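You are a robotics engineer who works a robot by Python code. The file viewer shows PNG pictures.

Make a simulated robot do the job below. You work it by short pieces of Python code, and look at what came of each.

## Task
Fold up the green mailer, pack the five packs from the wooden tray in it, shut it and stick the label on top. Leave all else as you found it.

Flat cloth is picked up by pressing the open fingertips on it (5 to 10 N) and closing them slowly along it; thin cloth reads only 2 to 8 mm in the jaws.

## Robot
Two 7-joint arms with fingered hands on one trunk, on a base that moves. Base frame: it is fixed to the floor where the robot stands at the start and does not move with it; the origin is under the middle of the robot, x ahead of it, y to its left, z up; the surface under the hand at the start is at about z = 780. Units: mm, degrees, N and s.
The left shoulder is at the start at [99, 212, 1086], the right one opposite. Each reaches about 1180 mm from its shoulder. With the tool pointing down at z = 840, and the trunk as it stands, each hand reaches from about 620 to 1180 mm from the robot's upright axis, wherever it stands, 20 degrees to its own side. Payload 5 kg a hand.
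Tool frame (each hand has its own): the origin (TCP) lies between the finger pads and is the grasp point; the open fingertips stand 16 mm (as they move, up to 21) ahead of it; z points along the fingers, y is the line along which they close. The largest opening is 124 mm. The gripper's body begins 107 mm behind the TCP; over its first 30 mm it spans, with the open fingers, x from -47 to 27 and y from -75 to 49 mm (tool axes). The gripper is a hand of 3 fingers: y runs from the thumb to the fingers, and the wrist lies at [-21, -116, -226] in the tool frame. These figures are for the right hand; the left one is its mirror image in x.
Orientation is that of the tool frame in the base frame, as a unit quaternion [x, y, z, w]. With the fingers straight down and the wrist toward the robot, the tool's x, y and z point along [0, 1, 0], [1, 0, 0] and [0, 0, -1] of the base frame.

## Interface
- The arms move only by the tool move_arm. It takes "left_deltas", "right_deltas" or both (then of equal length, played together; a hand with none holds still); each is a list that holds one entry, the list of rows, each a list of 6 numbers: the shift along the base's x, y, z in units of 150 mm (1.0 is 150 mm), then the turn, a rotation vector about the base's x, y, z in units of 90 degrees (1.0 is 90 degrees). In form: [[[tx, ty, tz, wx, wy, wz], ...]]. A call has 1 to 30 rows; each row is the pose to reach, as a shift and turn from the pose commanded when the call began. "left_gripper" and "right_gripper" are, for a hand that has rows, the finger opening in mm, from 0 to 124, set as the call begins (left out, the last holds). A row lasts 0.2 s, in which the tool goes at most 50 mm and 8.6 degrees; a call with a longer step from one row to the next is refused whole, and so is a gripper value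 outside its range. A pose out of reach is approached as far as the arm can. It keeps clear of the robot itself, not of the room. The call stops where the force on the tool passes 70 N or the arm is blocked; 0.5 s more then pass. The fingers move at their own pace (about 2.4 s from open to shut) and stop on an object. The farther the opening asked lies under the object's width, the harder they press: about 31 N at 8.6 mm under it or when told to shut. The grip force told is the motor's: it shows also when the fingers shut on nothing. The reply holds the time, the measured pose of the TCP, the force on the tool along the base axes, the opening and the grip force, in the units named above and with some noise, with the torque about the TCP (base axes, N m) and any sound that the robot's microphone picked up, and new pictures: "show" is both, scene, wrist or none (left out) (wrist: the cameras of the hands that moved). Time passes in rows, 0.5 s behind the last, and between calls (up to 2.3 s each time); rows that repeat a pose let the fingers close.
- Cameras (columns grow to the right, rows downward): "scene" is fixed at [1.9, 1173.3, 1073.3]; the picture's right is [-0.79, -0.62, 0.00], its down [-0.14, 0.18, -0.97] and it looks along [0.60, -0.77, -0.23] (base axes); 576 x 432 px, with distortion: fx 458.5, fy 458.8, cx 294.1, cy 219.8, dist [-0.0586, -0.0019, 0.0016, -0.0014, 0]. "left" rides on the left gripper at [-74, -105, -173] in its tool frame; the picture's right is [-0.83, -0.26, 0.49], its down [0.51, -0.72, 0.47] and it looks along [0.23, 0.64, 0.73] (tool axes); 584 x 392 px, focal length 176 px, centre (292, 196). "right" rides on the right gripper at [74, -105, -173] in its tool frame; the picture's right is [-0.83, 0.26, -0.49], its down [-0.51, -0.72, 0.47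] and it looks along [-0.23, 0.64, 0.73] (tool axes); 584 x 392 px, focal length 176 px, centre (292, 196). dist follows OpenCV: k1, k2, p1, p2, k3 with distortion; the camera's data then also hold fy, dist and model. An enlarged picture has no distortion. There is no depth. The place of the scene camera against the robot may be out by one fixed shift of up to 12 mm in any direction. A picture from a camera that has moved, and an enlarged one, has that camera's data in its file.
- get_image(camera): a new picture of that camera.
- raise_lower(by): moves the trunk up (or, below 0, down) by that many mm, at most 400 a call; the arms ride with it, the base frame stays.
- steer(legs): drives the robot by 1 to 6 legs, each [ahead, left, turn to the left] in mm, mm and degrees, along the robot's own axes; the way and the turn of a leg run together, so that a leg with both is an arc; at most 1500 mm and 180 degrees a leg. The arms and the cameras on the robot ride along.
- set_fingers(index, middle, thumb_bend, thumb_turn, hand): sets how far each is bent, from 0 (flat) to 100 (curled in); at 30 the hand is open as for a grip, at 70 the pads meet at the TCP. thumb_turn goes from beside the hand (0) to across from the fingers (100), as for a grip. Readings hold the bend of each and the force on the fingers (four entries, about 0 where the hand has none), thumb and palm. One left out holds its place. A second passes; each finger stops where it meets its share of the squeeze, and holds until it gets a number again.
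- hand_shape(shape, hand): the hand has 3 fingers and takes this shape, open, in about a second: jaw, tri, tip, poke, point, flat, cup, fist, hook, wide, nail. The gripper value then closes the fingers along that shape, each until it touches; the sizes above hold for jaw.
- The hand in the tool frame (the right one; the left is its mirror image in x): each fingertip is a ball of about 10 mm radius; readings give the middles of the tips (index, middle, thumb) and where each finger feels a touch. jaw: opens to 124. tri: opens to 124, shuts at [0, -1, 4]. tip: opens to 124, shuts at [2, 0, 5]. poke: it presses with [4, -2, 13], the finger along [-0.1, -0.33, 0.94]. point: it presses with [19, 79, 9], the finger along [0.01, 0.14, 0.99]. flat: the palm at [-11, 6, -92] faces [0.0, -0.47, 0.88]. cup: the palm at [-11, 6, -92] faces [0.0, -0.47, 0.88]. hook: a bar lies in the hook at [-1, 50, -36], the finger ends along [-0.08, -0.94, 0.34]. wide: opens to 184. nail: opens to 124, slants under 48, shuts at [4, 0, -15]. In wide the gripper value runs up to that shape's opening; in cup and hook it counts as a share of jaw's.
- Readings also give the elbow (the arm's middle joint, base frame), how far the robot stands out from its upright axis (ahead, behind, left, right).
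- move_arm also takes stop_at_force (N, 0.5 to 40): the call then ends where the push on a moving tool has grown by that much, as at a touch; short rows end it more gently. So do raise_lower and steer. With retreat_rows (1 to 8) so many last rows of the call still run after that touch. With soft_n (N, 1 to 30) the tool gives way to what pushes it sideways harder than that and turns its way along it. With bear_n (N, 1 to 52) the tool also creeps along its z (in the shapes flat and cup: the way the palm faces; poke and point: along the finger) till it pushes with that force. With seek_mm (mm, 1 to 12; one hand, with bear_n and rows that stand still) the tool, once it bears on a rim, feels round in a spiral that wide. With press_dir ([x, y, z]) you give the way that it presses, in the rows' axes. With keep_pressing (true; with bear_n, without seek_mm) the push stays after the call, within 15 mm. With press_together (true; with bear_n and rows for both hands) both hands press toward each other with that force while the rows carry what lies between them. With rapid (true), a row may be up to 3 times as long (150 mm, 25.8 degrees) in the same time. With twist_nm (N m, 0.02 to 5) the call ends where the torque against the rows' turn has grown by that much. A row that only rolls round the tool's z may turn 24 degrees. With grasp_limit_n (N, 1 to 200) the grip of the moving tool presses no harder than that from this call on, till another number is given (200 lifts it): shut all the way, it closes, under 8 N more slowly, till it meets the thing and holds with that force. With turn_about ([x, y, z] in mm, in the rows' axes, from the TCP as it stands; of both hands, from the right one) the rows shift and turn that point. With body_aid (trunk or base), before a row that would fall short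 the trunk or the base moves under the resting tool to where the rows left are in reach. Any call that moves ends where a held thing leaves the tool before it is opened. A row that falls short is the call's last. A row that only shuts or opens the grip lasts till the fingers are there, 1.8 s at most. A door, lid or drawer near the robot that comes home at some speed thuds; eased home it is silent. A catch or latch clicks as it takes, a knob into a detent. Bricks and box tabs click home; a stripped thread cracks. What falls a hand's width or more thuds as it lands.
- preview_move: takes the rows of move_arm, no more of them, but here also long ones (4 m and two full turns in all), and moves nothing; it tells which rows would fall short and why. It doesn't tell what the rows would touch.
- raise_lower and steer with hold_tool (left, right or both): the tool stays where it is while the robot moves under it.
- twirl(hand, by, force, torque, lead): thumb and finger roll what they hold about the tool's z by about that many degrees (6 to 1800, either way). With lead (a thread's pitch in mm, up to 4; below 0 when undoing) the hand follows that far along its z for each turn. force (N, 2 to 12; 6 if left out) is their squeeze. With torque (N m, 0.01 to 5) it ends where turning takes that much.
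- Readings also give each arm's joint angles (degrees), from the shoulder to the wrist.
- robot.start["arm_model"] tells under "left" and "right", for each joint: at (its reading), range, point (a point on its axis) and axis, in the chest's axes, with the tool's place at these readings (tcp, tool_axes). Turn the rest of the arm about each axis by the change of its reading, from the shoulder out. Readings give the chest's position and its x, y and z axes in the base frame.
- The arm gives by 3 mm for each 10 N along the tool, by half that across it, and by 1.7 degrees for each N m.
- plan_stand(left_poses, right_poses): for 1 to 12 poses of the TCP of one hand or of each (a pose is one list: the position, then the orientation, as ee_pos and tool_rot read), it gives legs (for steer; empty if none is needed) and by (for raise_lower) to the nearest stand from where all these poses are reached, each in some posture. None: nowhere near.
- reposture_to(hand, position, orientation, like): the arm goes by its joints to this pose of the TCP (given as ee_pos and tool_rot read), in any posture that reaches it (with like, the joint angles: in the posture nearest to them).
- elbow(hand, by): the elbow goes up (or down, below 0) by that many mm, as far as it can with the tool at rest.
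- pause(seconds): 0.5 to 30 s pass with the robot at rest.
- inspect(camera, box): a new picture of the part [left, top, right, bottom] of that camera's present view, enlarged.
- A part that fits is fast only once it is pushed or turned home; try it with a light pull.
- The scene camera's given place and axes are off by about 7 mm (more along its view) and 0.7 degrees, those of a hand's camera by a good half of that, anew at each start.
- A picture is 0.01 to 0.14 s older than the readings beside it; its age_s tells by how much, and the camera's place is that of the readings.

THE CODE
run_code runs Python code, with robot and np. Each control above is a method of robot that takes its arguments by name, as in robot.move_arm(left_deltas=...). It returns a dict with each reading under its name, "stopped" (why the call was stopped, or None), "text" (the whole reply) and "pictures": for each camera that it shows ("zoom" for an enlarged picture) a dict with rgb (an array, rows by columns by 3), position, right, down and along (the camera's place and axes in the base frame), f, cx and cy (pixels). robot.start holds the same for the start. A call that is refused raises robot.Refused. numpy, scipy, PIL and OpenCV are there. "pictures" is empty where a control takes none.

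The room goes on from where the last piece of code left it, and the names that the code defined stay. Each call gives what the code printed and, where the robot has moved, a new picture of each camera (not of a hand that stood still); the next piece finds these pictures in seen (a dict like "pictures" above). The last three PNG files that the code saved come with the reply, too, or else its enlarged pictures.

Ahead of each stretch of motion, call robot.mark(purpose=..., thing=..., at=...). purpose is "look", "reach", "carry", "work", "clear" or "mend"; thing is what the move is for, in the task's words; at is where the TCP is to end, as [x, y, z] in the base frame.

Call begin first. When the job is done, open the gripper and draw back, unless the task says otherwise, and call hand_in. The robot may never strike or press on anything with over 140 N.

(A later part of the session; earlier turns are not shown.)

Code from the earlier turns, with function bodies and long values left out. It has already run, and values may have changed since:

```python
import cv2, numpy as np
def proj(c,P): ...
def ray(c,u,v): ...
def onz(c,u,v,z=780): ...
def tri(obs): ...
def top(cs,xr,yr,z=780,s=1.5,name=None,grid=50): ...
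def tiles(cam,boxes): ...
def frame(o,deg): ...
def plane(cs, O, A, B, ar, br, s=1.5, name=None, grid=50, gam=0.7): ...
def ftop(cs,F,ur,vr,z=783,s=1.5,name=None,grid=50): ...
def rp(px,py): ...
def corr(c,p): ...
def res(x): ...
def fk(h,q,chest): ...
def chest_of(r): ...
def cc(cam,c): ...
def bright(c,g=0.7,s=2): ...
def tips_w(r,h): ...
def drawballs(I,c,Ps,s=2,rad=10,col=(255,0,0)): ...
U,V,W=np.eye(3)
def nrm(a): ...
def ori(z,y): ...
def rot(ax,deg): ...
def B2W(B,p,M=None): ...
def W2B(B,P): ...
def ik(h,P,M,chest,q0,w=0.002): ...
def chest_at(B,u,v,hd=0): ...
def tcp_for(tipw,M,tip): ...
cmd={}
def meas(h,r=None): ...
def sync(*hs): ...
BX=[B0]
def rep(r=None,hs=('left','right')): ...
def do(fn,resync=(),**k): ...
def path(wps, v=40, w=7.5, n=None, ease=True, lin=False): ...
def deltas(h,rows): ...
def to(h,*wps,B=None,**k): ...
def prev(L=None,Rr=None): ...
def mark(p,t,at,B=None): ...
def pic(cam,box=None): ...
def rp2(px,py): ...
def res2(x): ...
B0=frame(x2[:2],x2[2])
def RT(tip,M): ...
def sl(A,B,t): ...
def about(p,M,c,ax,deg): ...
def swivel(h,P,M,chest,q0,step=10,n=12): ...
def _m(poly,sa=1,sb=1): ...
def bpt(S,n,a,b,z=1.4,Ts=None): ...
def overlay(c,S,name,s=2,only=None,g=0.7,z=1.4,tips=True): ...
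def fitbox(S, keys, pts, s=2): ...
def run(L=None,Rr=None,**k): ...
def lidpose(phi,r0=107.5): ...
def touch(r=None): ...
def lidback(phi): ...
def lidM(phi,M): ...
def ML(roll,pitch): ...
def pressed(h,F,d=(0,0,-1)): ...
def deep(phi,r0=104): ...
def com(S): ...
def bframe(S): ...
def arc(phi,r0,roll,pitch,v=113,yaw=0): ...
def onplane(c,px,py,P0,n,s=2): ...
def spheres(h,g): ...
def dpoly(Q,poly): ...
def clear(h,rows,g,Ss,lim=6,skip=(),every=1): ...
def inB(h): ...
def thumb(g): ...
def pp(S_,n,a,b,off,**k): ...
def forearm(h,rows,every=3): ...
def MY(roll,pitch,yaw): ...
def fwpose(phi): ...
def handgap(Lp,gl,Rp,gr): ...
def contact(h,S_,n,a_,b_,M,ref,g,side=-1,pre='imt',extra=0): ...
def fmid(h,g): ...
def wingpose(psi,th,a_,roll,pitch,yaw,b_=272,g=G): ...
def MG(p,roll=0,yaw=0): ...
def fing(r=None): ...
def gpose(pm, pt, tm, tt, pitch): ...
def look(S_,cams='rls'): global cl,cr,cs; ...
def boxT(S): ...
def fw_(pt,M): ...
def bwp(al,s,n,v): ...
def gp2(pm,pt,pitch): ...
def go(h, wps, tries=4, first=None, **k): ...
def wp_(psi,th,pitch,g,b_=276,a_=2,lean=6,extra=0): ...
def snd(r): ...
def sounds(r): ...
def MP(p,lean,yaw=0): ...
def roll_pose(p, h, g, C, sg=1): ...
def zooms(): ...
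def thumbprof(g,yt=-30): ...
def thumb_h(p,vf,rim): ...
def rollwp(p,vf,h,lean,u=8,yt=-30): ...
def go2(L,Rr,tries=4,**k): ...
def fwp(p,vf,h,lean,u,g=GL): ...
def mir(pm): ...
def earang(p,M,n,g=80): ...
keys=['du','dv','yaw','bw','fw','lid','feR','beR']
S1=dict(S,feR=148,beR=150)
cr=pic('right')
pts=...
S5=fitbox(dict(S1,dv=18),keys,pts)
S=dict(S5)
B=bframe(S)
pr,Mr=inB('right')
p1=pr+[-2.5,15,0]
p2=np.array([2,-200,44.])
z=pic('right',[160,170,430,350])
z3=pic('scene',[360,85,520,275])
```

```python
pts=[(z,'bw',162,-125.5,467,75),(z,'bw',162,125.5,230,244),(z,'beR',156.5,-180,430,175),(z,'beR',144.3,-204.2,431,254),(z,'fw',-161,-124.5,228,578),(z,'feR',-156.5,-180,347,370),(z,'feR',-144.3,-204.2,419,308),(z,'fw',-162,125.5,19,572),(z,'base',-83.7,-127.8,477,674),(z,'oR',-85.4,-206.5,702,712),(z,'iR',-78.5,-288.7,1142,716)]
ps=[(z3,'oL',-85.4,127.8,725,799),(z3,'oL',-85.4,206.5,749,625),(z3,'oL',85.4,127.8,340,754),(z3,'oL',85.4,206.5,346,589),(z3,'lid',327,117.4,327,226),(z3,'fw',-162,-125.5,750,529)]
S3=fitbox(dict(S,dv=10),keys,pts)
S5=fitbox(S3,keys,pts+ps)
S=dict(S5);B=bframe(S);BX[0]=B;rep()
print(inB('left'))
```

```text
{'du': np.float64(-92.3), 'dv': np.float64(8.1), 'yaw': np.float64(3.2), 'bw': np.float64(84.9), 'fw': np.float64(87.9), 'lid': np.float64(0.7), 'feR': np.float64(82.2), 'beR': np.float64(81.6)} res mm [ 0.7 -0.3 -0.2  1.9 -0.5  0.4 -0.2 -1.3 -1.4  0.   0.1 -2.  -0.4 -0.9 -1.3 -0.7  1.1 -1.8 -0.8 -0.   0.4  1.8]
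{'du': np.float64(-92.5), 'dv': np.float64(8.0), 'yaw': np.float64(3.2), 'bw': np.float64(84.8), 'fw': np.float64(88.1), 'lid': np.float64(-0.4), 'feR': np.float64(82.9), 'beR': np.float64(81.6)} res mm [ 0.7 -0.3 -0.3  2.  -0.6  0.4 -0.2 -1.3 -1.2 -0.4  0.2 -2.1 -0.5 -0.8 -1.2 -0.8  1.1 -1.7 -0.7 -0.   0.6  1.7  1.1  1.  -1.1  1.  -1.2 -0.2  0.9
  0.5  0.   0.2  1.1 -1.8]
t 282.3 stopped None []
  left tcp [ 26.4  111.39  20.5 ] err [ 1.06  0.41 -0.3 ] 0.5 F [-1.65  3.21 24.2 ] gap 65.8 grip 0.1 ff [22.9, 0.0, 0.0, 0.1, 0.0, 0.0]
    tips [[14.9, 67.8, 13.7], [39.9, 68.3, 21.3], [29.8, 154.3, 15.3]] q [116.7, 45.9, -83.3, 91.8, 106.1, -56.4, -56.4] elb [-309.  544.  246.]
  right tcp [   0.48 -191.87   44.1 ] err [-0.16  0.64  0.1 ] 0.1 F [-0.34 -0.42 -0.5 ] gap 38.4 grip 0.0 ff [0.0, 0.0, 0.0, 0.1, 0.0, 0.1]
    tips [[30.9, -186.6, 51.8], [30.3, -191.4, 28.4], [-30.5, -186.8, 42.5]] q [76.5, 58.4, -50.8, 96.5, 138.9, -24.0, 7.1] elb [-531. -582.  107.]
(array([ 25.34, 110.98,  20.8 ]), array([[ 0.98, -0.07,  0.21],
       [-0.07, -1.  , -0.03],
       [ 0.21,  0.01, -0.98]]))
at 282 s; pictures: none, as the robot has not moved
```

```python
Lp=(np.array([12,124.6,19.2]),MP(90,3))
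piv=np.array([12,124.6,0]);dy=-11.2
Lp2=about(*Lp,piv,W,dy)
q=W2B(B0,B2W(B,about([0,0,0],np.eye(3),piv,W,dy)[0]))
Sn=dict(S,du=q[0],dv=q[1],yaw=S['yaw']+dy);Bn=bframe(Sn);print(Sn)
GR=35
def MR(p,lean=0,roll=-90,yaw=0): return rot(V,-lean+1e-9)@MG(p,roll,yaw)
print(MR(100,18)-mir((np.zeros(3),MP(100,18)))[1])
IT=np.array([8.5,GR/2+10,5]);TT=np.array([0,-(GR/2+10),4])
def wingwp(psi,th,M,d,a=2,extra=0):
    global B
    Bo=B;B=Bn
    S_=dict(Sn,oR=psi,sR=th/2,iR=th/2)
    o=contact('right',S_,'iR',a,-(210+d),M,IT,GR,pre='im',extra=extra);B=Bo
    return o,S_
WA=[wingwp(0,0,MR(2,0,0,-14),58,extra=-7),wingwp(10,4,MR(4,0,-4,-13),58),wingwp(25,10,MR(9,0,-16,-10),57),wingwp(45,10,MR(18,2,-42,-6),54),wingwp(65,9,MR(29,4,-68,-2),52),wingwp(82,8,MR(38,6,-85,0),50),wingwp(90,10,MR(42,7),49)]
WB=[wingwp(90.5,35,MR(49,8),45),wingwp(90.5,62,MR(58,10),41),wingwp(90.5,90,MR(69,12),38)]
for (a,S_) in WA+WB:
    print((a[0]+a[1]@IT).round(),(a[0]+a[1]@TT).round(),end=' ');clear('right',[B2W(Bn,*a)],GR,S_,lim=8)
Lsw=path([B2W(B,*Lp),B2W(B,*Lp2)],n=6)
forearm('left',Lsw,5)
Rw=path([cmd['right']]+[B2W(Bn,*a) for a,_ in WA+WB],v=20,w=6);print(len(Rw));forearm('right',Rw,3)
```

```text
{'du': np.float64(-116.65177789548953), 'dv': np.float64(11.40314645716003), 'yaw': np.float64(-7.992773223975281), 'tilt': 0, 'bw': np.float64(84.83216098470706), 'fw': np.float64(88.11045273027358), 'beL': 90, 'beR': np.float64(81.59599755249145), 'lid': np.float64(-0.36592555825240586), 'oL': 90, 'feL': 90, 'feR': np.float64(82.8538114743225), 'sL': 90, 'iL': 90, 'ry': 0, 'rx': 0}
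[[-0. -0. -0.]
 [-0.  0.  0.]
 [ 0. -0. -0.]]
[   2. -268.  -22.] [ -52. -256.  -30.] 0 [-179. -249.  -30.] iR:iD+7o
[   2. -268.   16.] [ -51. -258.    4.] 0 [-179. -250.    6.] iR:iD-0o
[   2. -256.   59.] [ -49. -252.   36.] 0 [-175. -242.   44.] iR:iD+0o
[   2. -228.   96.] [ -33. -238.   54.] 0 [-163. -223.   74.] iR:iD-0o
[   2. -189.  122.] [  -8. -216.   75.] 0 [-145. -194.  100.] iR:iD+0o
[   2. -152.  133.] [  10. -187.   90.] 0 [-131. -162.  114.] iR:mD+0o
[   2. -131.  134.] [  15. -168.   95.] 0 [-126. -142.  118.] iR:mD+0o
[   2. -110.  127.] [  15. -152.   93.] 0 [-123. -123.  114.] iR:iT-0o
[  2. -95. 113.] [  15. -142.   87.] 0 [-121. -110.  105.] beR:tT+5o oR:tT+5o sR:tT+5o iR:iT+0o
[  2. -87.  96.] [  14. -139.   79.] 0 [-121. -104.   93.] beR:tT-2o oR:tT+1o sR:tT+1o iR:iT-0o
  forearm 0 183 0.0 [118, 45, -84, 89, 110, -62, -52] [-428, 527, 251]
  forearm 5 177 0.0 [117, 43, -83, 85, 114, -69, -63] [-416, 512, 246]
33
  forearm 0 55 0.0 [75, 59, -50, 97, 140, -23, 6] [-599, -606, 103]
  forearm 3 95 0.0 [60, 60, -39, 102, 144, -18, -2] [-657, -614, 73]
  forearm 6 172 0.0 [39, 57, -22, 108, 148, -11, -10] [-741, -604, 29]
  forearm 9 201 0.0 [32, 55, -15, 114, 147, -4, -11] [-771, -601, 21]
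  forearm 12 178 0.0 [36, 55, -13, 114, 142, -11, -18] [-751, -602, 24]
  forearm 15 148 0.0 [40, 50, -10, 110, 138, -23, -31] [-729, -575, -7]
  forearm 18 117 0.0 [46, 47, -9, 106, 136, -35, -43] [-692, -555, -20]
  forearm 21 94 0.0 [54, 44, -12, 101, 133, -47, -53] [-644, -542, -16]
  forearm 24 93 0.0 [64, 43, -16, 97, 129, -57, -62] [-591, -530, 0]
  forearm 27 96 0.0 [73, 41, -22, 96, 122, -64, -67] [-537, -516, 26]
  forearm 30 164 0.0 [81, 42, -32, 101, 104, -64, -54] [-506, -520, 63]
  forearm 32 177 0.0 [85, 43, -36, 103, 96, -66, -48] [-493, -521, 81]
at 282 s; pictures: none, as the robot has not moved
```

```python
p,M=meas('left');cmd['left']=(p-[0,0,12],M)
mark('reach','left wall of the green mailer',Lp[0])
L=to('left',(np.array([23,114,24.]),sl(inB('left')[1],Lp[1],.25)),(Lp[0]+[0,0,4],Lp[1]),n=5)
r=run(L,None,lg=24,quiet=True);rep(r,('left',));fing()
```

```text
t 283.8 stopped None []
  left tcp [ 12.19 125.27  22.7 ] err [ 0.19  0.67 -0.5 ] 1.8 F [-0.16  0.15  0.3 ] gap 26.1 grip 0.0 ff [0.0, 0.1, 0.0, 0.0, 0.0, 0.0]
    tips [[3.4, 104.6, 16.6], [29.1, 104.0, 18.3], [12.4, 148.8, 20.6]] q [118.3, 45.1, -84.0, 89.6, 108.3, -63.4, -49.7] elb [-301.  536.  252.]
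['left_bend: [63.0, 63.0, 61.0, 100.0]', 'left_fingertips: [[-8.9, 20.9, 5.0], [16.9, 21.3, 4.6], [-0.1, -23.5, 2.8]]', 'right_bend: [57.0, 57.0, 58.0, 100.0]', 'right_fingertips: [[8.8, 30.2, 4.7], [-15.1, 29.8, 4.8], [-0.7, -31.1, 4.1]]']
at 284 s; pictures: scene, left
```

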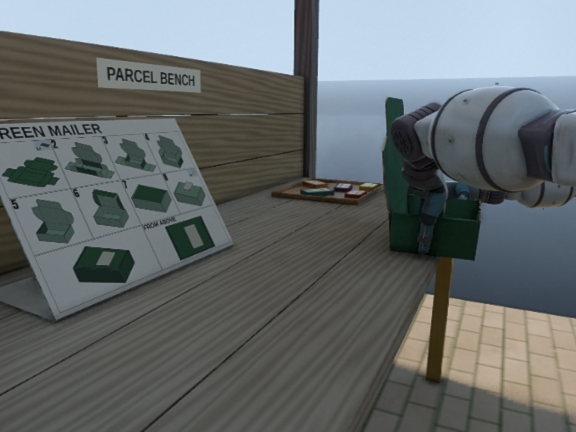

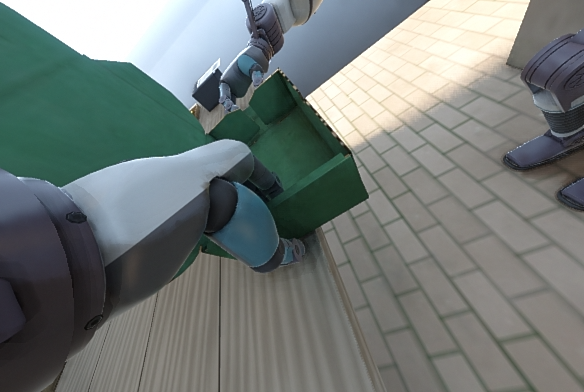

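```python
sync('left')
Lp=(np.array([12,123.8,19.2]),MP(90,2))
L=to('left',Lp,n=2);L+=[L[-1]]*4
r=run(L,None,lg=0,grasp_limit_n=40,quiet=True);rep(r,('left',));fing()
look(S,'rl')
```

```text
t 285.5 stopped None []
  left tcp [ 11.85 123.07  19.3 ] err [-0.15 -0.73  0.1 ] 0.2 F [-0.52 -0.68  2.8 ] gap 4.6 grip 30.8 ff [23.6, 5.6, 0.1, 0.0, 25.3, 0.0]
    tips [[4.1, 117.0, 13.7], [26.8, 115.3, 16.7], [11.8, 140.4, 16.5]] q [117.3, 45.2, -83.3, 89.1, 109.6, -62.8, -50.2] elb [-305.  535.  247.]
['left_bend: [70.0, 71.0, 65.0, 100.0]', 'left_fingertips: [[-8.0, 6.1, 5.3], [14.8, 7.8, 3.1], [-0.1, -17.3, 2.8]]', 'left_touch: [[-9.6, 1.0, 7.1], [14.7, 0.1, 2.5], [-0.1, -8.8, 2.7]]', 'right_bend: [57.0, 57.0, 58.0, 100.0]', 'right_fingertips: [[8.8, 30.2, 4.7], [-15.1, 29.8, 4.8], [-0.7, -31.1, 4.1]]']
at 285 s; pictures: scene, left, r.png, l.png
```

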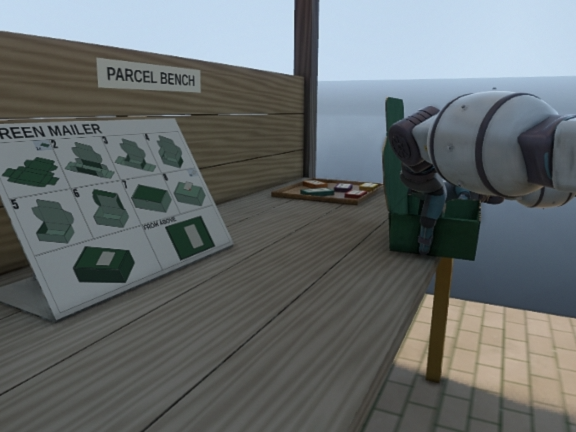

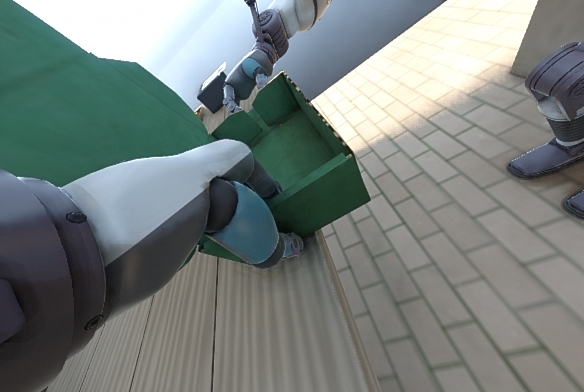

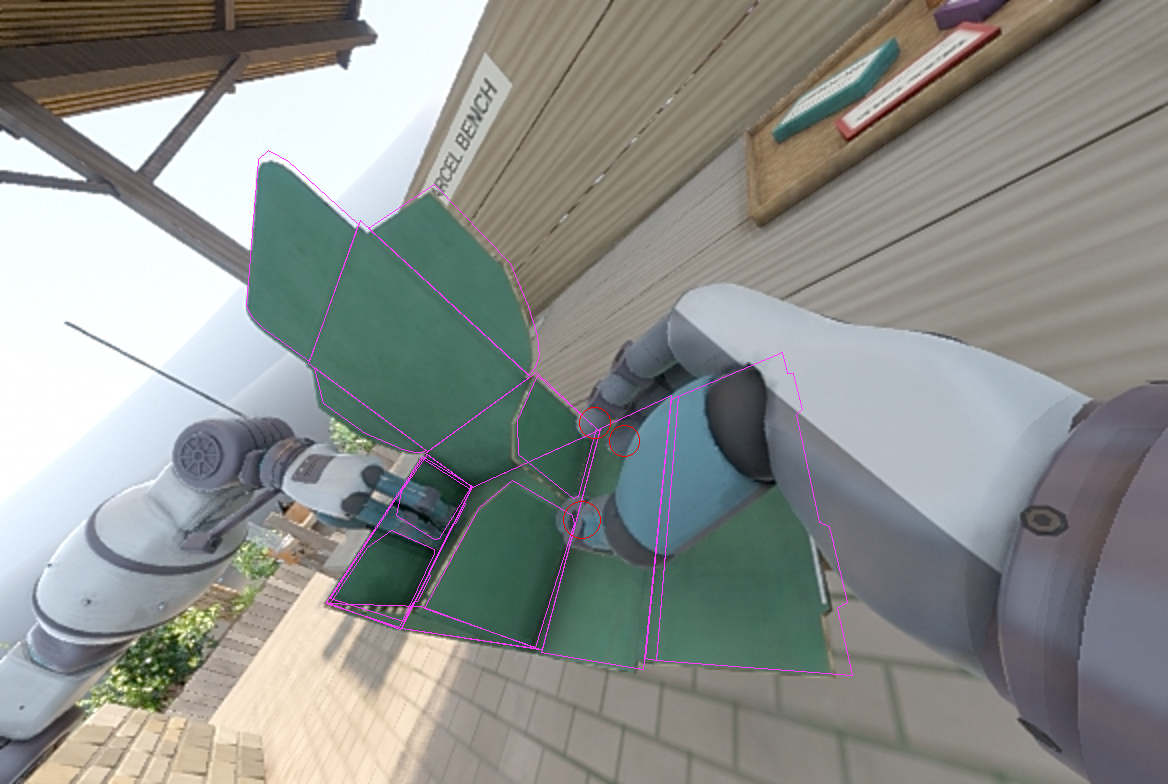

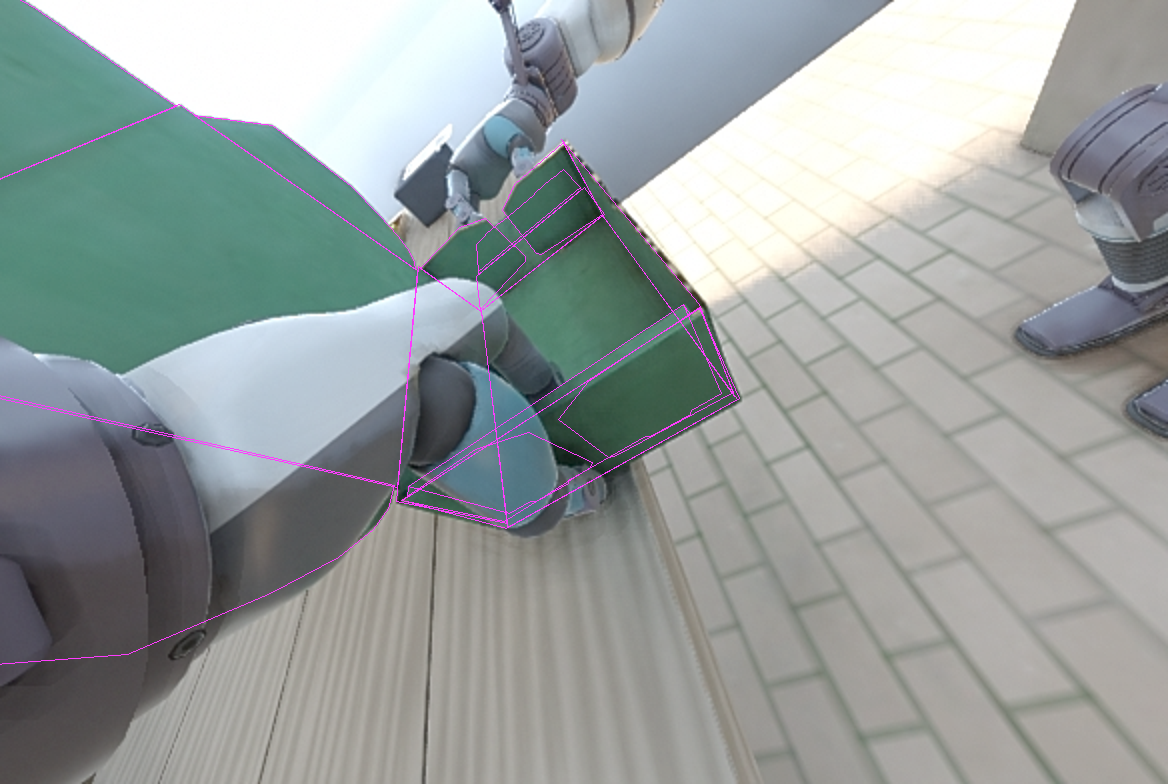

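```python
S['dv']+=3.3;B=bframe(S);BX[0]=B
Lp=inB('left');piv=np.array([Lp[0][0],124.6,0]);dy=-11.3
Lp2=about(*Lp,piv,W,dy)
q=W2B(B0,B2W(B,about([0,0,0],np.eye(3),piv,W,dy)[0]))
Sn=dict(S,du=q[0],dv=q[1],yaw=S['yaw']+dy);Bn=bframe(Sn)
M1=MR(2,0,0,-14)
Rpre=(tcp_for((0,-324,-6),M1,IT),M1)
Rr=path([cmd['right'],B2W(Bn,tcp_for((25,-290,50),MR(7,0,0,-6),IT),MR(7,0,0,-6)),B2W(Bn,tcp_for((4,-324,28),M1,IT),M1),B2W(Bn,*Rpre)],v=22,w=4)
L=path([cmd['left'],B2W(B,*Lp2)],n=len(Rr)-2)
print(len(Rr));clear('right',Rr,38,Sn,lim=12);prev(L,Rr)
```

```text
11
0 [ -88. -192.   44.] 
1 [-101. -208.   44.] 
2 [-115. -223.   44.] 
3 [-129. -239.   44.] 
4 [-142. -254.   43.] iR:mD+12i
5 [-156. -270.   42.] 
6 [-169. -284.   40.] 
7 [-180. -297.   30.] 
8 [-187. -301.   17.] 
9 [-189. -301.   -4.] iR:tT+9o
10 [-190. -301.  -14.] 
every row is in reach
left fingertips at the last pose, as now bent (base frame): [[344.0, 300.0, 793.0], [366.0, 301.0, 795.0], [349.0, 323.0, 795.0]]
right fingertips at the last pose, as now bent (base frame): [[384.0, -138.0, 775.0], [384.0, -138.0, 752.0], [323.0, -130.0, 767.0]]
at 285 s; pictures: scene
```

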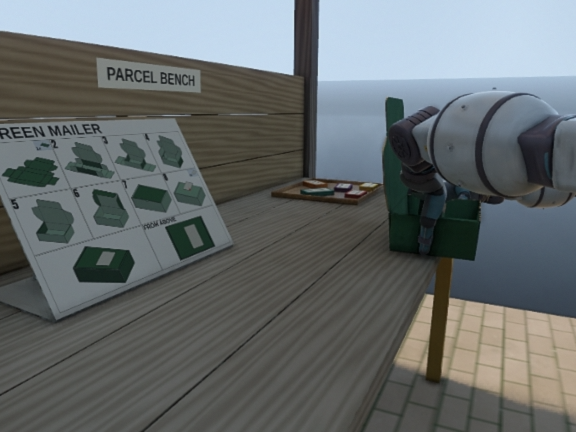

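```python
mark('reach','right side wall of the green mailer',Rpre[0],Bn)
r=run(L,Rr,rg=GR)
S=Sn;B=Bn;BX[0]=B
if not r['stopped']:
    mark('work','green mailer (hold it down)',inB('left')[0])
    r=run([cmd['left']]*3,bear_n=28,keep_pressing=True,press_dir=[0,0,-1]);fing()
look(S)
```

```text
t 288.2 stopped None []
  left tcp [  9.65 120.38  18.7 ] err [-1.36 -0.2  -0.5 ] 0.3 F [0.25 1.18 4.7 ] gap 1.5 grip 30.7 ff [22.4, 6.8, 0.1, 0.0, 28.5, 0.1]
    tips [[0.6, 114.4, 13.4], [24.9, 111.5, 14.3], [12.4, 137.0, 15.3]] q [116.9, 42.7, -82.4, 84.6, 114.4, -69.8, -62.8] elb [-293.  515.  247.]
  right tcp [-115.68 -307.34  -14.8 ] err [-0.88 -1.32 -0.48] 0.2 F [ 0.48 -0.14  0.3 ] gap 35.0 grip 0.0 ff [0.0, 0.0, 0.1, 0.1, 0.0, 0.0]
    tips [[-89.5, -314.8, -6.8], [-88.5, -315.0, -30.1], [-140.1, -291.6, -15.4]] q [25.1, 52.2, -4.4, 111.2, 135.1, -11.8, 2.7] elb [-747. -558.    6.]
t 288.9 stopped None []
  left tcp [ 10.37 119.55  18.3 ] err [0. 0. 0.] 0.0 F [ 1.7  -0.06 23.5 ] gap 1.8 grip 31.2 ff [39.1, 7.2, 0.0, 0.0, 32.6, 0.0]
    tips [[2.5, 113.7, 12.8], [27.0, 113.9, 15.8], [9.9, 136.3, 14.8]] q [116.4, 42.6, -82.0, 84.3, 114.4, -69.7, -63.0] elb [-363.  447.  242.]
  right tcp [ -28.7  -323.24  -13.5 ] err [-0.74 -0.75  0.82] 0.4 F [-0.76 -0.63  0.5 ] gap 35.0 grip 0.0 ff [0.0, 0.0, 0.1, 0.0, 0.1, 0.1]
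    tips [[-1.6, -325.3, -5.5], [-0.5, -325.4, -28.8], [-55.7, -312.6, -14.1]] q [25.2, 52.2, -4.6, 111.1, 135.0, -11.8, 2.7] elb [-598. -693.    6.]
['left_bend: [70.0, 71.0, 65.0, 100.0]', 'left_fingertips: [[-8.1, 5.8, 5.3], [16.5, 5.7, 3.1], [-0.6, -16.8, 3.4]]', 'left_touch: [[-10.4, 3.3, 9.0], [14.9, -1.5, 2.9], [-0.3, -10.3, 3.3]]', 'right_bend: [59.0, 58.0, 59.0, 100.0]', 'right_fingertips: [[8.2, 26.8, 4.1], [-15.1, 27.9, 5.2], [-0.5, -28.8, 3.9]]']
at 289 s; pictures: scene, right, left, r.png, l.png, s.png
```

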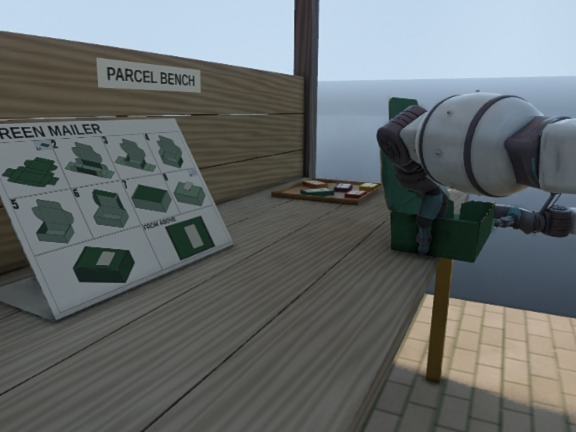

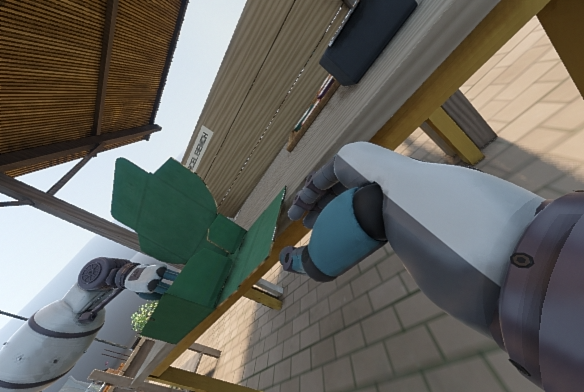

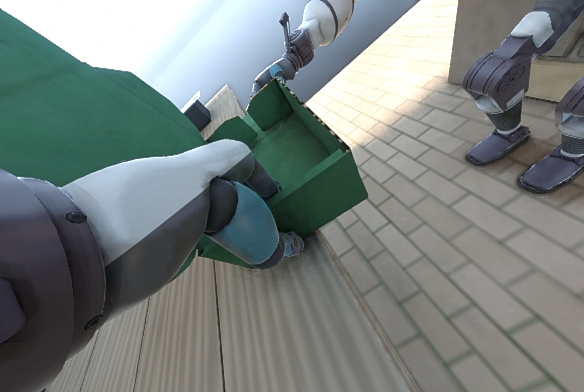

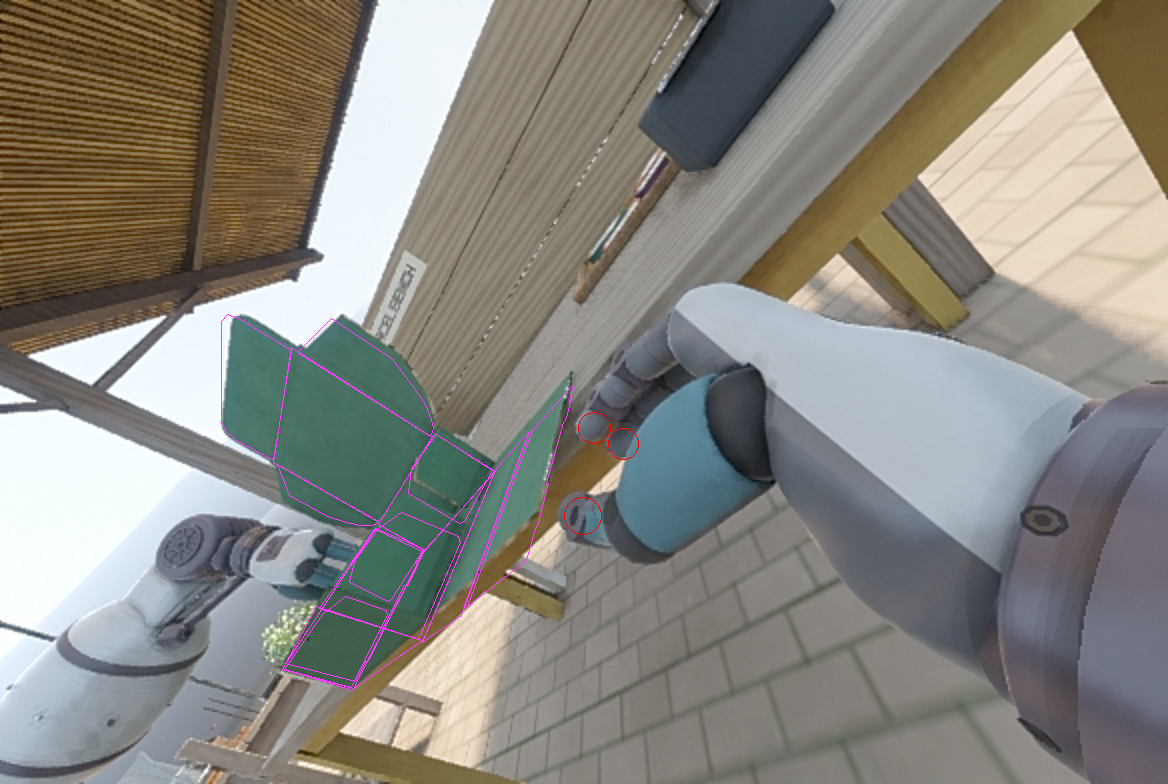

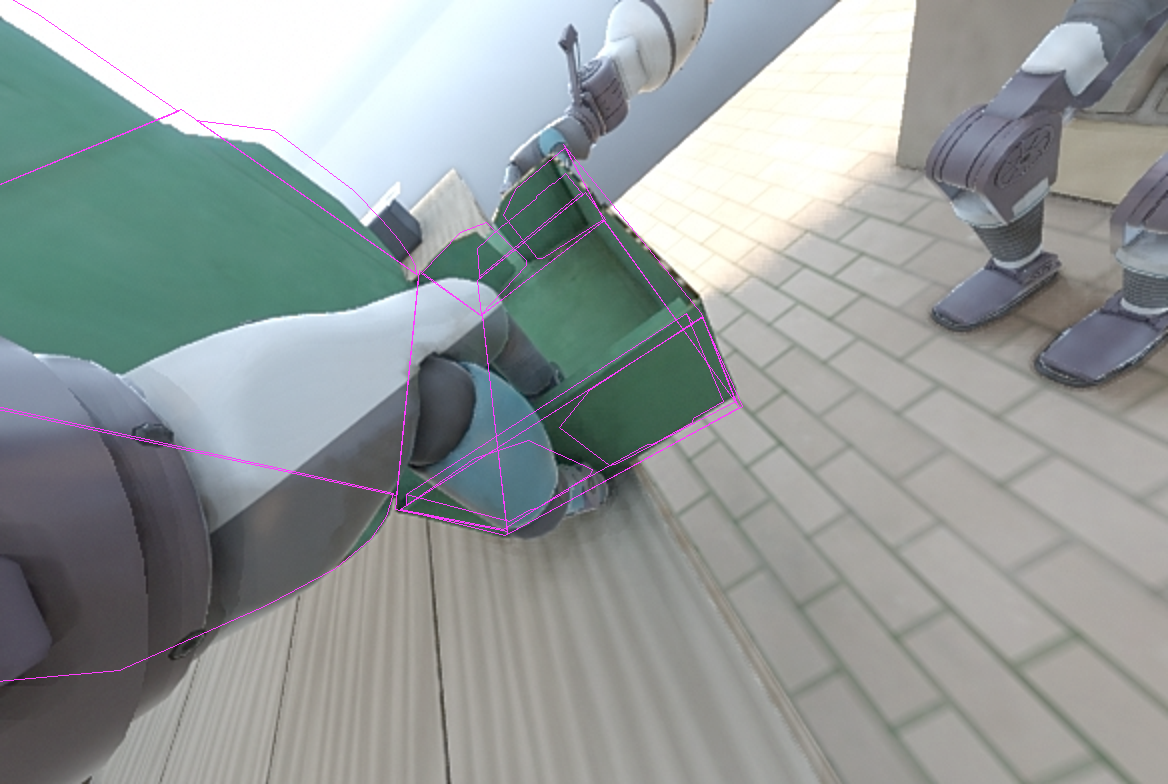

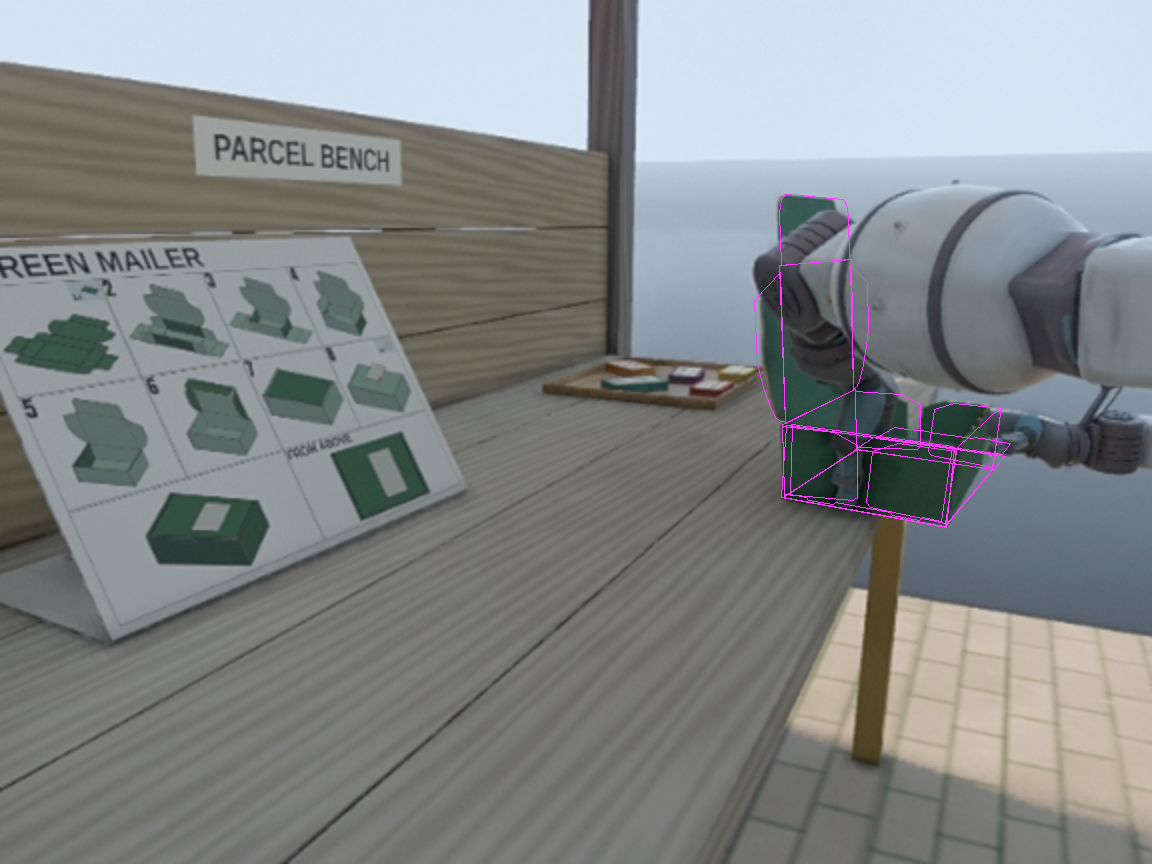

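```python
z=pic('right',[130,150,330,350]);bright(z,0.5,2).save('z1.png')
z3=pic('scene',[380,175,520,275]);bright(z3,0.5,2).save('z3.png')
```

```text
at 289 s; pictures: z1.png, z3.png
```

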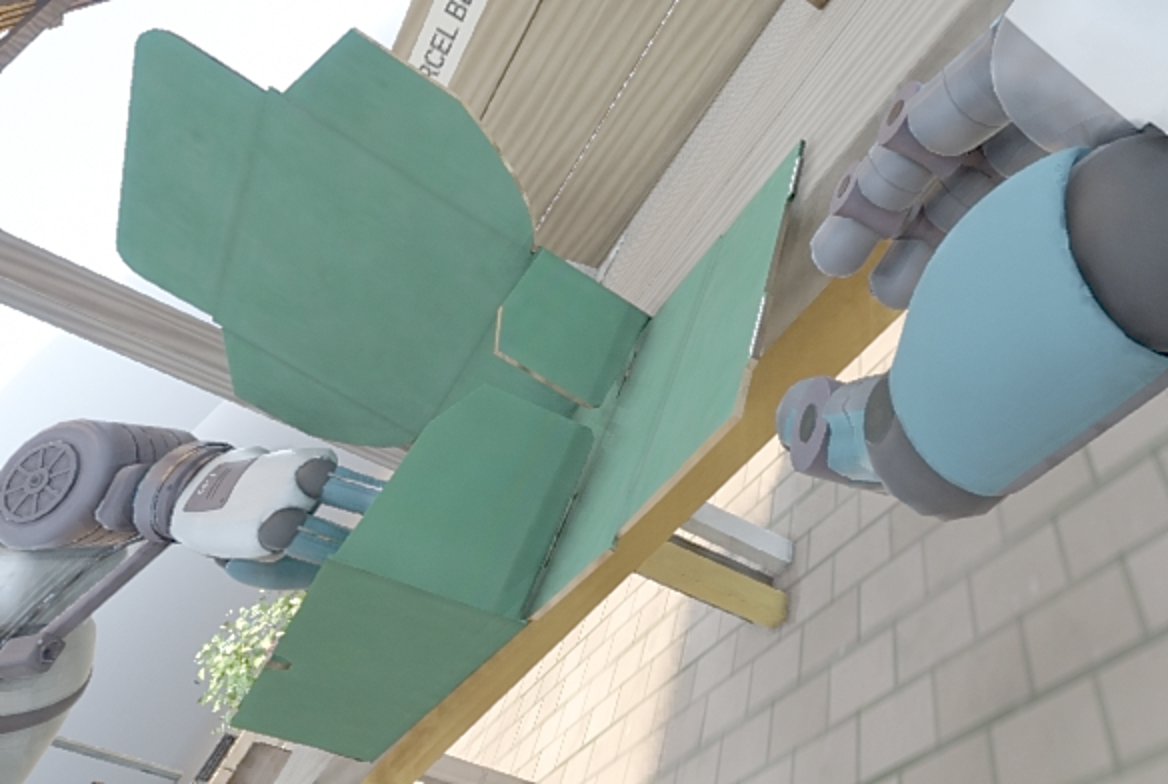

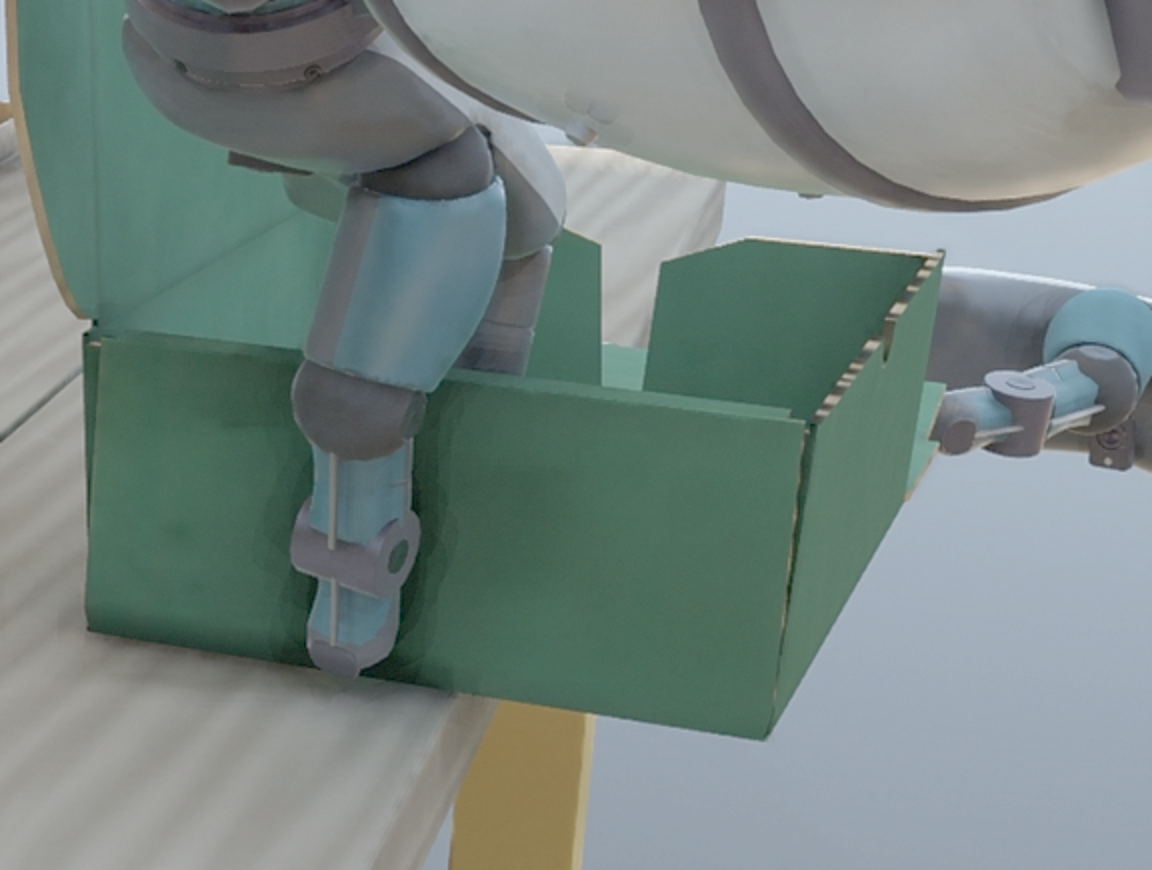

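```python
pts=[(z,'bw',162,-125.5,540,247),(z,'beR',156.5,-180,499,308),(z,'beR',144.3,-204.2,497,354),(z,'beR',90,-204.2,592,406),(z,'fw',-161,-124.5,327,558),(z,'feR',-156.5,-180,433,420),(z,'feR',-144.3,-204.2,484,384),(z,'fw',-162,125.5,230,725),(z,'base',-83.7,-127.8,526,621),(z,'oR',-85.4,-206.5,614,549),(z,'iR',-78.5,-288.7,738,415),(z,'base',83.7,-127.8,650,318),(z,'base',-83.7,127.8,368,761),(z,'lid',327,-117.4,274,88),(z,'dR',295.3,-185.6,355,28)]
ps=[(z3,'oL',-85.4,127.8,766,739),(z3,'oL',-85.4,206.5,805,421),(z3,'oL',85.4,127.8,88,630),(z3,'oL',85.4,206.5,101,338),(z3,'fw',-162,-125.5,938,252),(z3,'feR',-144.3,-204.2,662,262),(z3,'iR',-78.5,-288.7,946,384)]
S3=fitbox(S,keys,pts)
S5=fitbox(S3,keys,pts+ps)
overlay(z,S5,'z1.png',g=0.5)
S=dict(S5);B=bframe(S);BX[0]=B;rep()
for a in (0,-10,-20): print(a,W2B(B0,bpt(S,'iR',a,-268)))
```

```text
{'du': np.float64(-110.2), 'dv': np.float64(15.4), 'yaw': np.float64(-4.4), 'bw': np.float64(84.1), 'fw': np.float64(87.5), 'lid': np.float64(-0.0), 'feR': np.float64(77.9), 'beR': np.float64(81.2)} res mm [ 1.1  1.4  0.6  0.5 -0.4 -1.7  0.3  1.8  2.8  0.5 -1.3  1.4  1.7 -0.3  1.3  1.7  3.1 -0.3 -0.3  0.7  0.8  1.7  3.9  1.1  5.   1.7  0.2  0.9  1.1
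  1.9]
{'du': np.float64(-110.5), 'dv': np.float64(14.8), 'yaw': np.float64(-4.4), 'bw': np.float64(84.1), 'fw': np.float64(87.7), 'lid': np.float64(-0.0), 'feR': np.float64(79.0), 'beR': np.float64(81.2)} res mm [ 1.2  1.3  0.6  0.5 -0.4 -1.7  0.4  1.8  2.9  0.4 -1.1  1.7  1.7  0.2  1.5  1.4  3.1  0.1 -0.2  1.   1.   1.9  4.1  1.   5.   2.  -0.   0.5  0.9
  1.4  0.9  0.2 -0.1  0.8 -1.1 -0.3  0.4  0.   0.1 -1.1  0.3 -0.8 -1.3  3.1]
t 288.9 stopped None []
  left tcp [ 11.77 118.06  18.3 ] err [0. 0. 0.] 0.0 F [ 1.69 -0.17 23.5 ] gap 1.8 grip 31.2 ff [39.1, 7.2, 0.0, 0.0, 32.6, 0.0]
    tips [[3.5, 112.7, 12.8], [28.0, 111.3, 15.8], [12.3, 134.8, 14.8]] q [116.4, 42.6, -82.0, 84.3, 114.4, -69.7, -63.0] elb [-340.  469.  242.]
  right tcp [ -55.8  -321.28  -13.5 ] err [-0.79 -0.7   0.82] 0.4 F [-0.8  -0.58  0.5 ] gap 35.0 grip 0.0 ff [0.0, 0.0, 0.1, 0.0, 0.1, 0.1]
    tips [[-28.9, -325.1, -5.5], [-27.8, -325.3, -28.8], [-82.1, -308.9, -14.1]] q [25.2, 52.2, -4.6, 111.1, 135.0, -11.8, 2.7] elb [-648. -654.    6.]
0 [-131.07 -252.4     1.4 ]
-10 [-141.04 -251.64    1.4 ]
-20 [-151.01 -250.87    1.4 ]
at 289 s; pictures: z1.png
```

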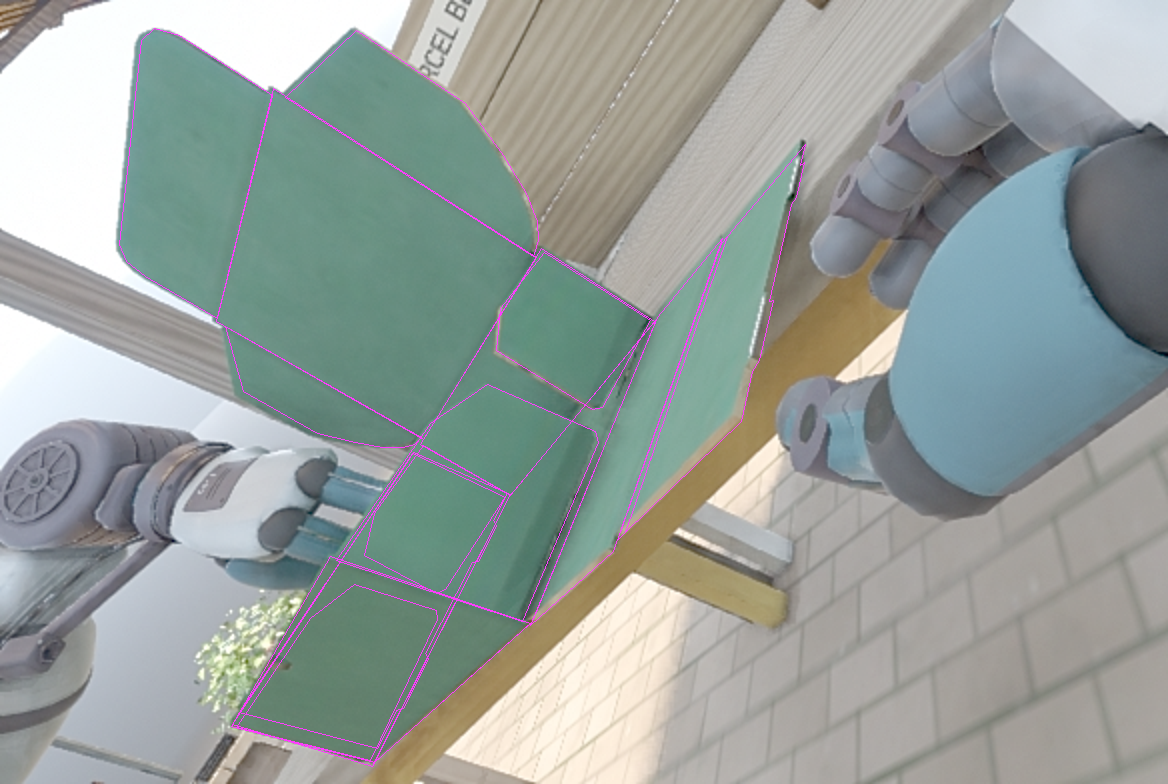

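```python
Sn=S;Bn=B
def mkWA():
    return [wingwp(0,0,MR(2,0,0,-17),58,-17,extra=-6),wingwp(10,4,MR(4,0,-4,-16),58,-16),wingwp(25,10,MR(9,0,-16,-12),57,-14),wingwp(45,10,MR(18,2,-42,-7),54,-10),wingwp(65,9,MR(29,4,-68,-2),52,-6),wingwp(82,8,MR(38,6,-85,0),50,-4),wingwp(90,10,MR(42,7),49,-3)]
WA=mkWA()
a0=WA[0][0];ap=(a0[0]+[-5,-34,0],a0[1])
r1=to('right',ap,a0,v=16,w=4);clear('right',r1,GR,S,lim=12)
for (a,S_) in WA[:3]: clear('right',[B2W(B,*a)],GR,S_,lim=12)
rows=to('right',ap,*[a for a,_ in WA[:5]],v=15,w=6);print(len(rows));prev(None,rows)
```

```text
0 [-188. -296.  -20.] 
1 [-184. -284.  -29.] 
2 [-181. -269.  -29.] iR:iT+12o
3 [-177. -254.  -29.] iR:iD+6o
4 [-176. -246.  -29.] bench:mP+11 iR:iD+6o
0 [-176. -246.  -29.] bench:mP+11 iR:iD+6o
0 [-174. -248.    6.] bench:mP+4 iR:iD+0o
0 [-169. -239.   44.] iR:iD+0o
21
every row is in reach
right fingertips at the last pose, as now bent (base frame): [[381.0, -1.0, 903.0], [404.0, -2.0, 898.0], [375.0, -29.0, 856.0]]
at 289 s; pictures: scene
```

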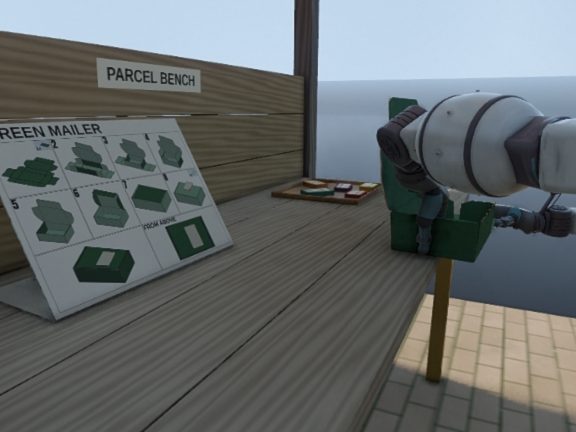

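```python
WA=[wingwp(0,0,MR(2,0,0,-17),58,-21,extra=-6),wingwp(10,4,MR(4,0,-4,-16),58,-21),wingwp(25,10,MR(9,0,-16,-12),57,-18),wingwp(45,10,MR(18,2,-42,-7),54,-13),wingwp(65,9,MR(29,4,-68,-2),52,-8),wingwp(82,8,MR(38,6,-85,0),50,-5),wingwp(90,10,MR(42,7),49,-4)]
a0=WA[0][0];ap=(a0[0]+[-5,-34,0],a0[1])
mark('reach','right side wall of the green mailer',a0[0])
r=go('right',[ap,a0],v=16,w=4)
if not r['stopped'] and max(r['right_finger forces'])<2:
    mark('work','right side wall of the green mailer',WA[4][0][0])
    r=go('right',[a for a,_ in WA[1:5]],v=13,w=6);fing()
S1=dict(WA[4][1],feR=88,beR=88)
look(S1)
```

```text
t 290.9 stopped None []
  left tcp [ 12.27 116.76  19.  ] err [ 0.5 -1.3  0.7] 0.3 F [ 1.37  0.99 26.  ] gap 2.7 grip 30.8 ff [41.8, 6.8, 0.0, 0.1, 32.5, 0.1]
    tips [[4.0, 111.4, 13.5], [27.1, 109.7, 16.5], [12.8, 133.5, 15.4]] q [116.4, 42.5, -81.9, 84.2, 114.6, -69.9, -63.1] elb [-337.  469.  246.]
  right tcp [ -49.09 -264.94  -28.4 ] err [-0.25  0.09  0.87] 0.2 F [ 0.02 -0.51 -0.7 ] gap 35.0 grip 0.0 ff [0.1, 0.0, 0.0, 0.0, 0.0, 0.0]
    tips [[-22.2, -268.6, -20.4], [-21.1, -268.6, -43.7], [-75.5, -252.8, -29.0]] q [30.8, 50.9, -13.5, 111.7, 131.4, -6.5, 4.0] elb [-621. -641.  -10.]
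t 295.0 stopped None []
  left tcp [ 12.24 116.57  19.  ] err [ 0.47 -1.49  0.7 ] 0.3 F [ 1.07  0.34 26.6 ] gap 2.7 grip 30.5 ff [43.6, 6.8, 0.1, 0.0, 32.8, 0.0]
    tips [[3.9, 111.2, 13.5], [26.8, 110.6, 16.3], [12.3, 135.4, 15.5]] q [116.5, 42.5, -81.9, 84.2, 114.6, -70.0, -63.0] elb [-339.  469.  238.]
  right tcp [ -10.95 -207.76  100.3 ] err [-1.48 -0.54  0.7 ] 0.2 F [-0.08 -1.1  -1.1 ] gap 35.7 grip 0.0 ff [0.9, 0.0, 0.0, 0.0, 0.0, 0.0]
    tips [[-10.0, -189.9, 122.0], [12.9, -194.3, 117.1], [-19.9, -217.0, 74.2]] q [59.2, 37.0, -7.7, 96.2, 125.1, -60.0, -51.9] elb [-454. -547.  -42.]
['left_bend: [70.0, 71.0, 64.0, 100.0]', 'left_fingertips: [[-8.1, 5.8, 5.3], [14.8, 5.0, 3.2], [-1.2, -18.8, 3.3]]', 'left_touch: [[-10.8, 3.1, 10.3], [15.3, -2.1, 3.1], [0.5, -10.0, 3.2]]', 'right_bend: [59.0, 59.0, 59.0, 100.0]', 'right_fingertips: [[8.7, 26.3, 5.2], [-15.1, 27.9, 5.2], [-0.5, -28.8, 3.9]]', 'right_touch: [[14.1, 28.2, 16.4], -, -]']
at 295 s; pictures: scene, right, r.png, l.png, s.png
```

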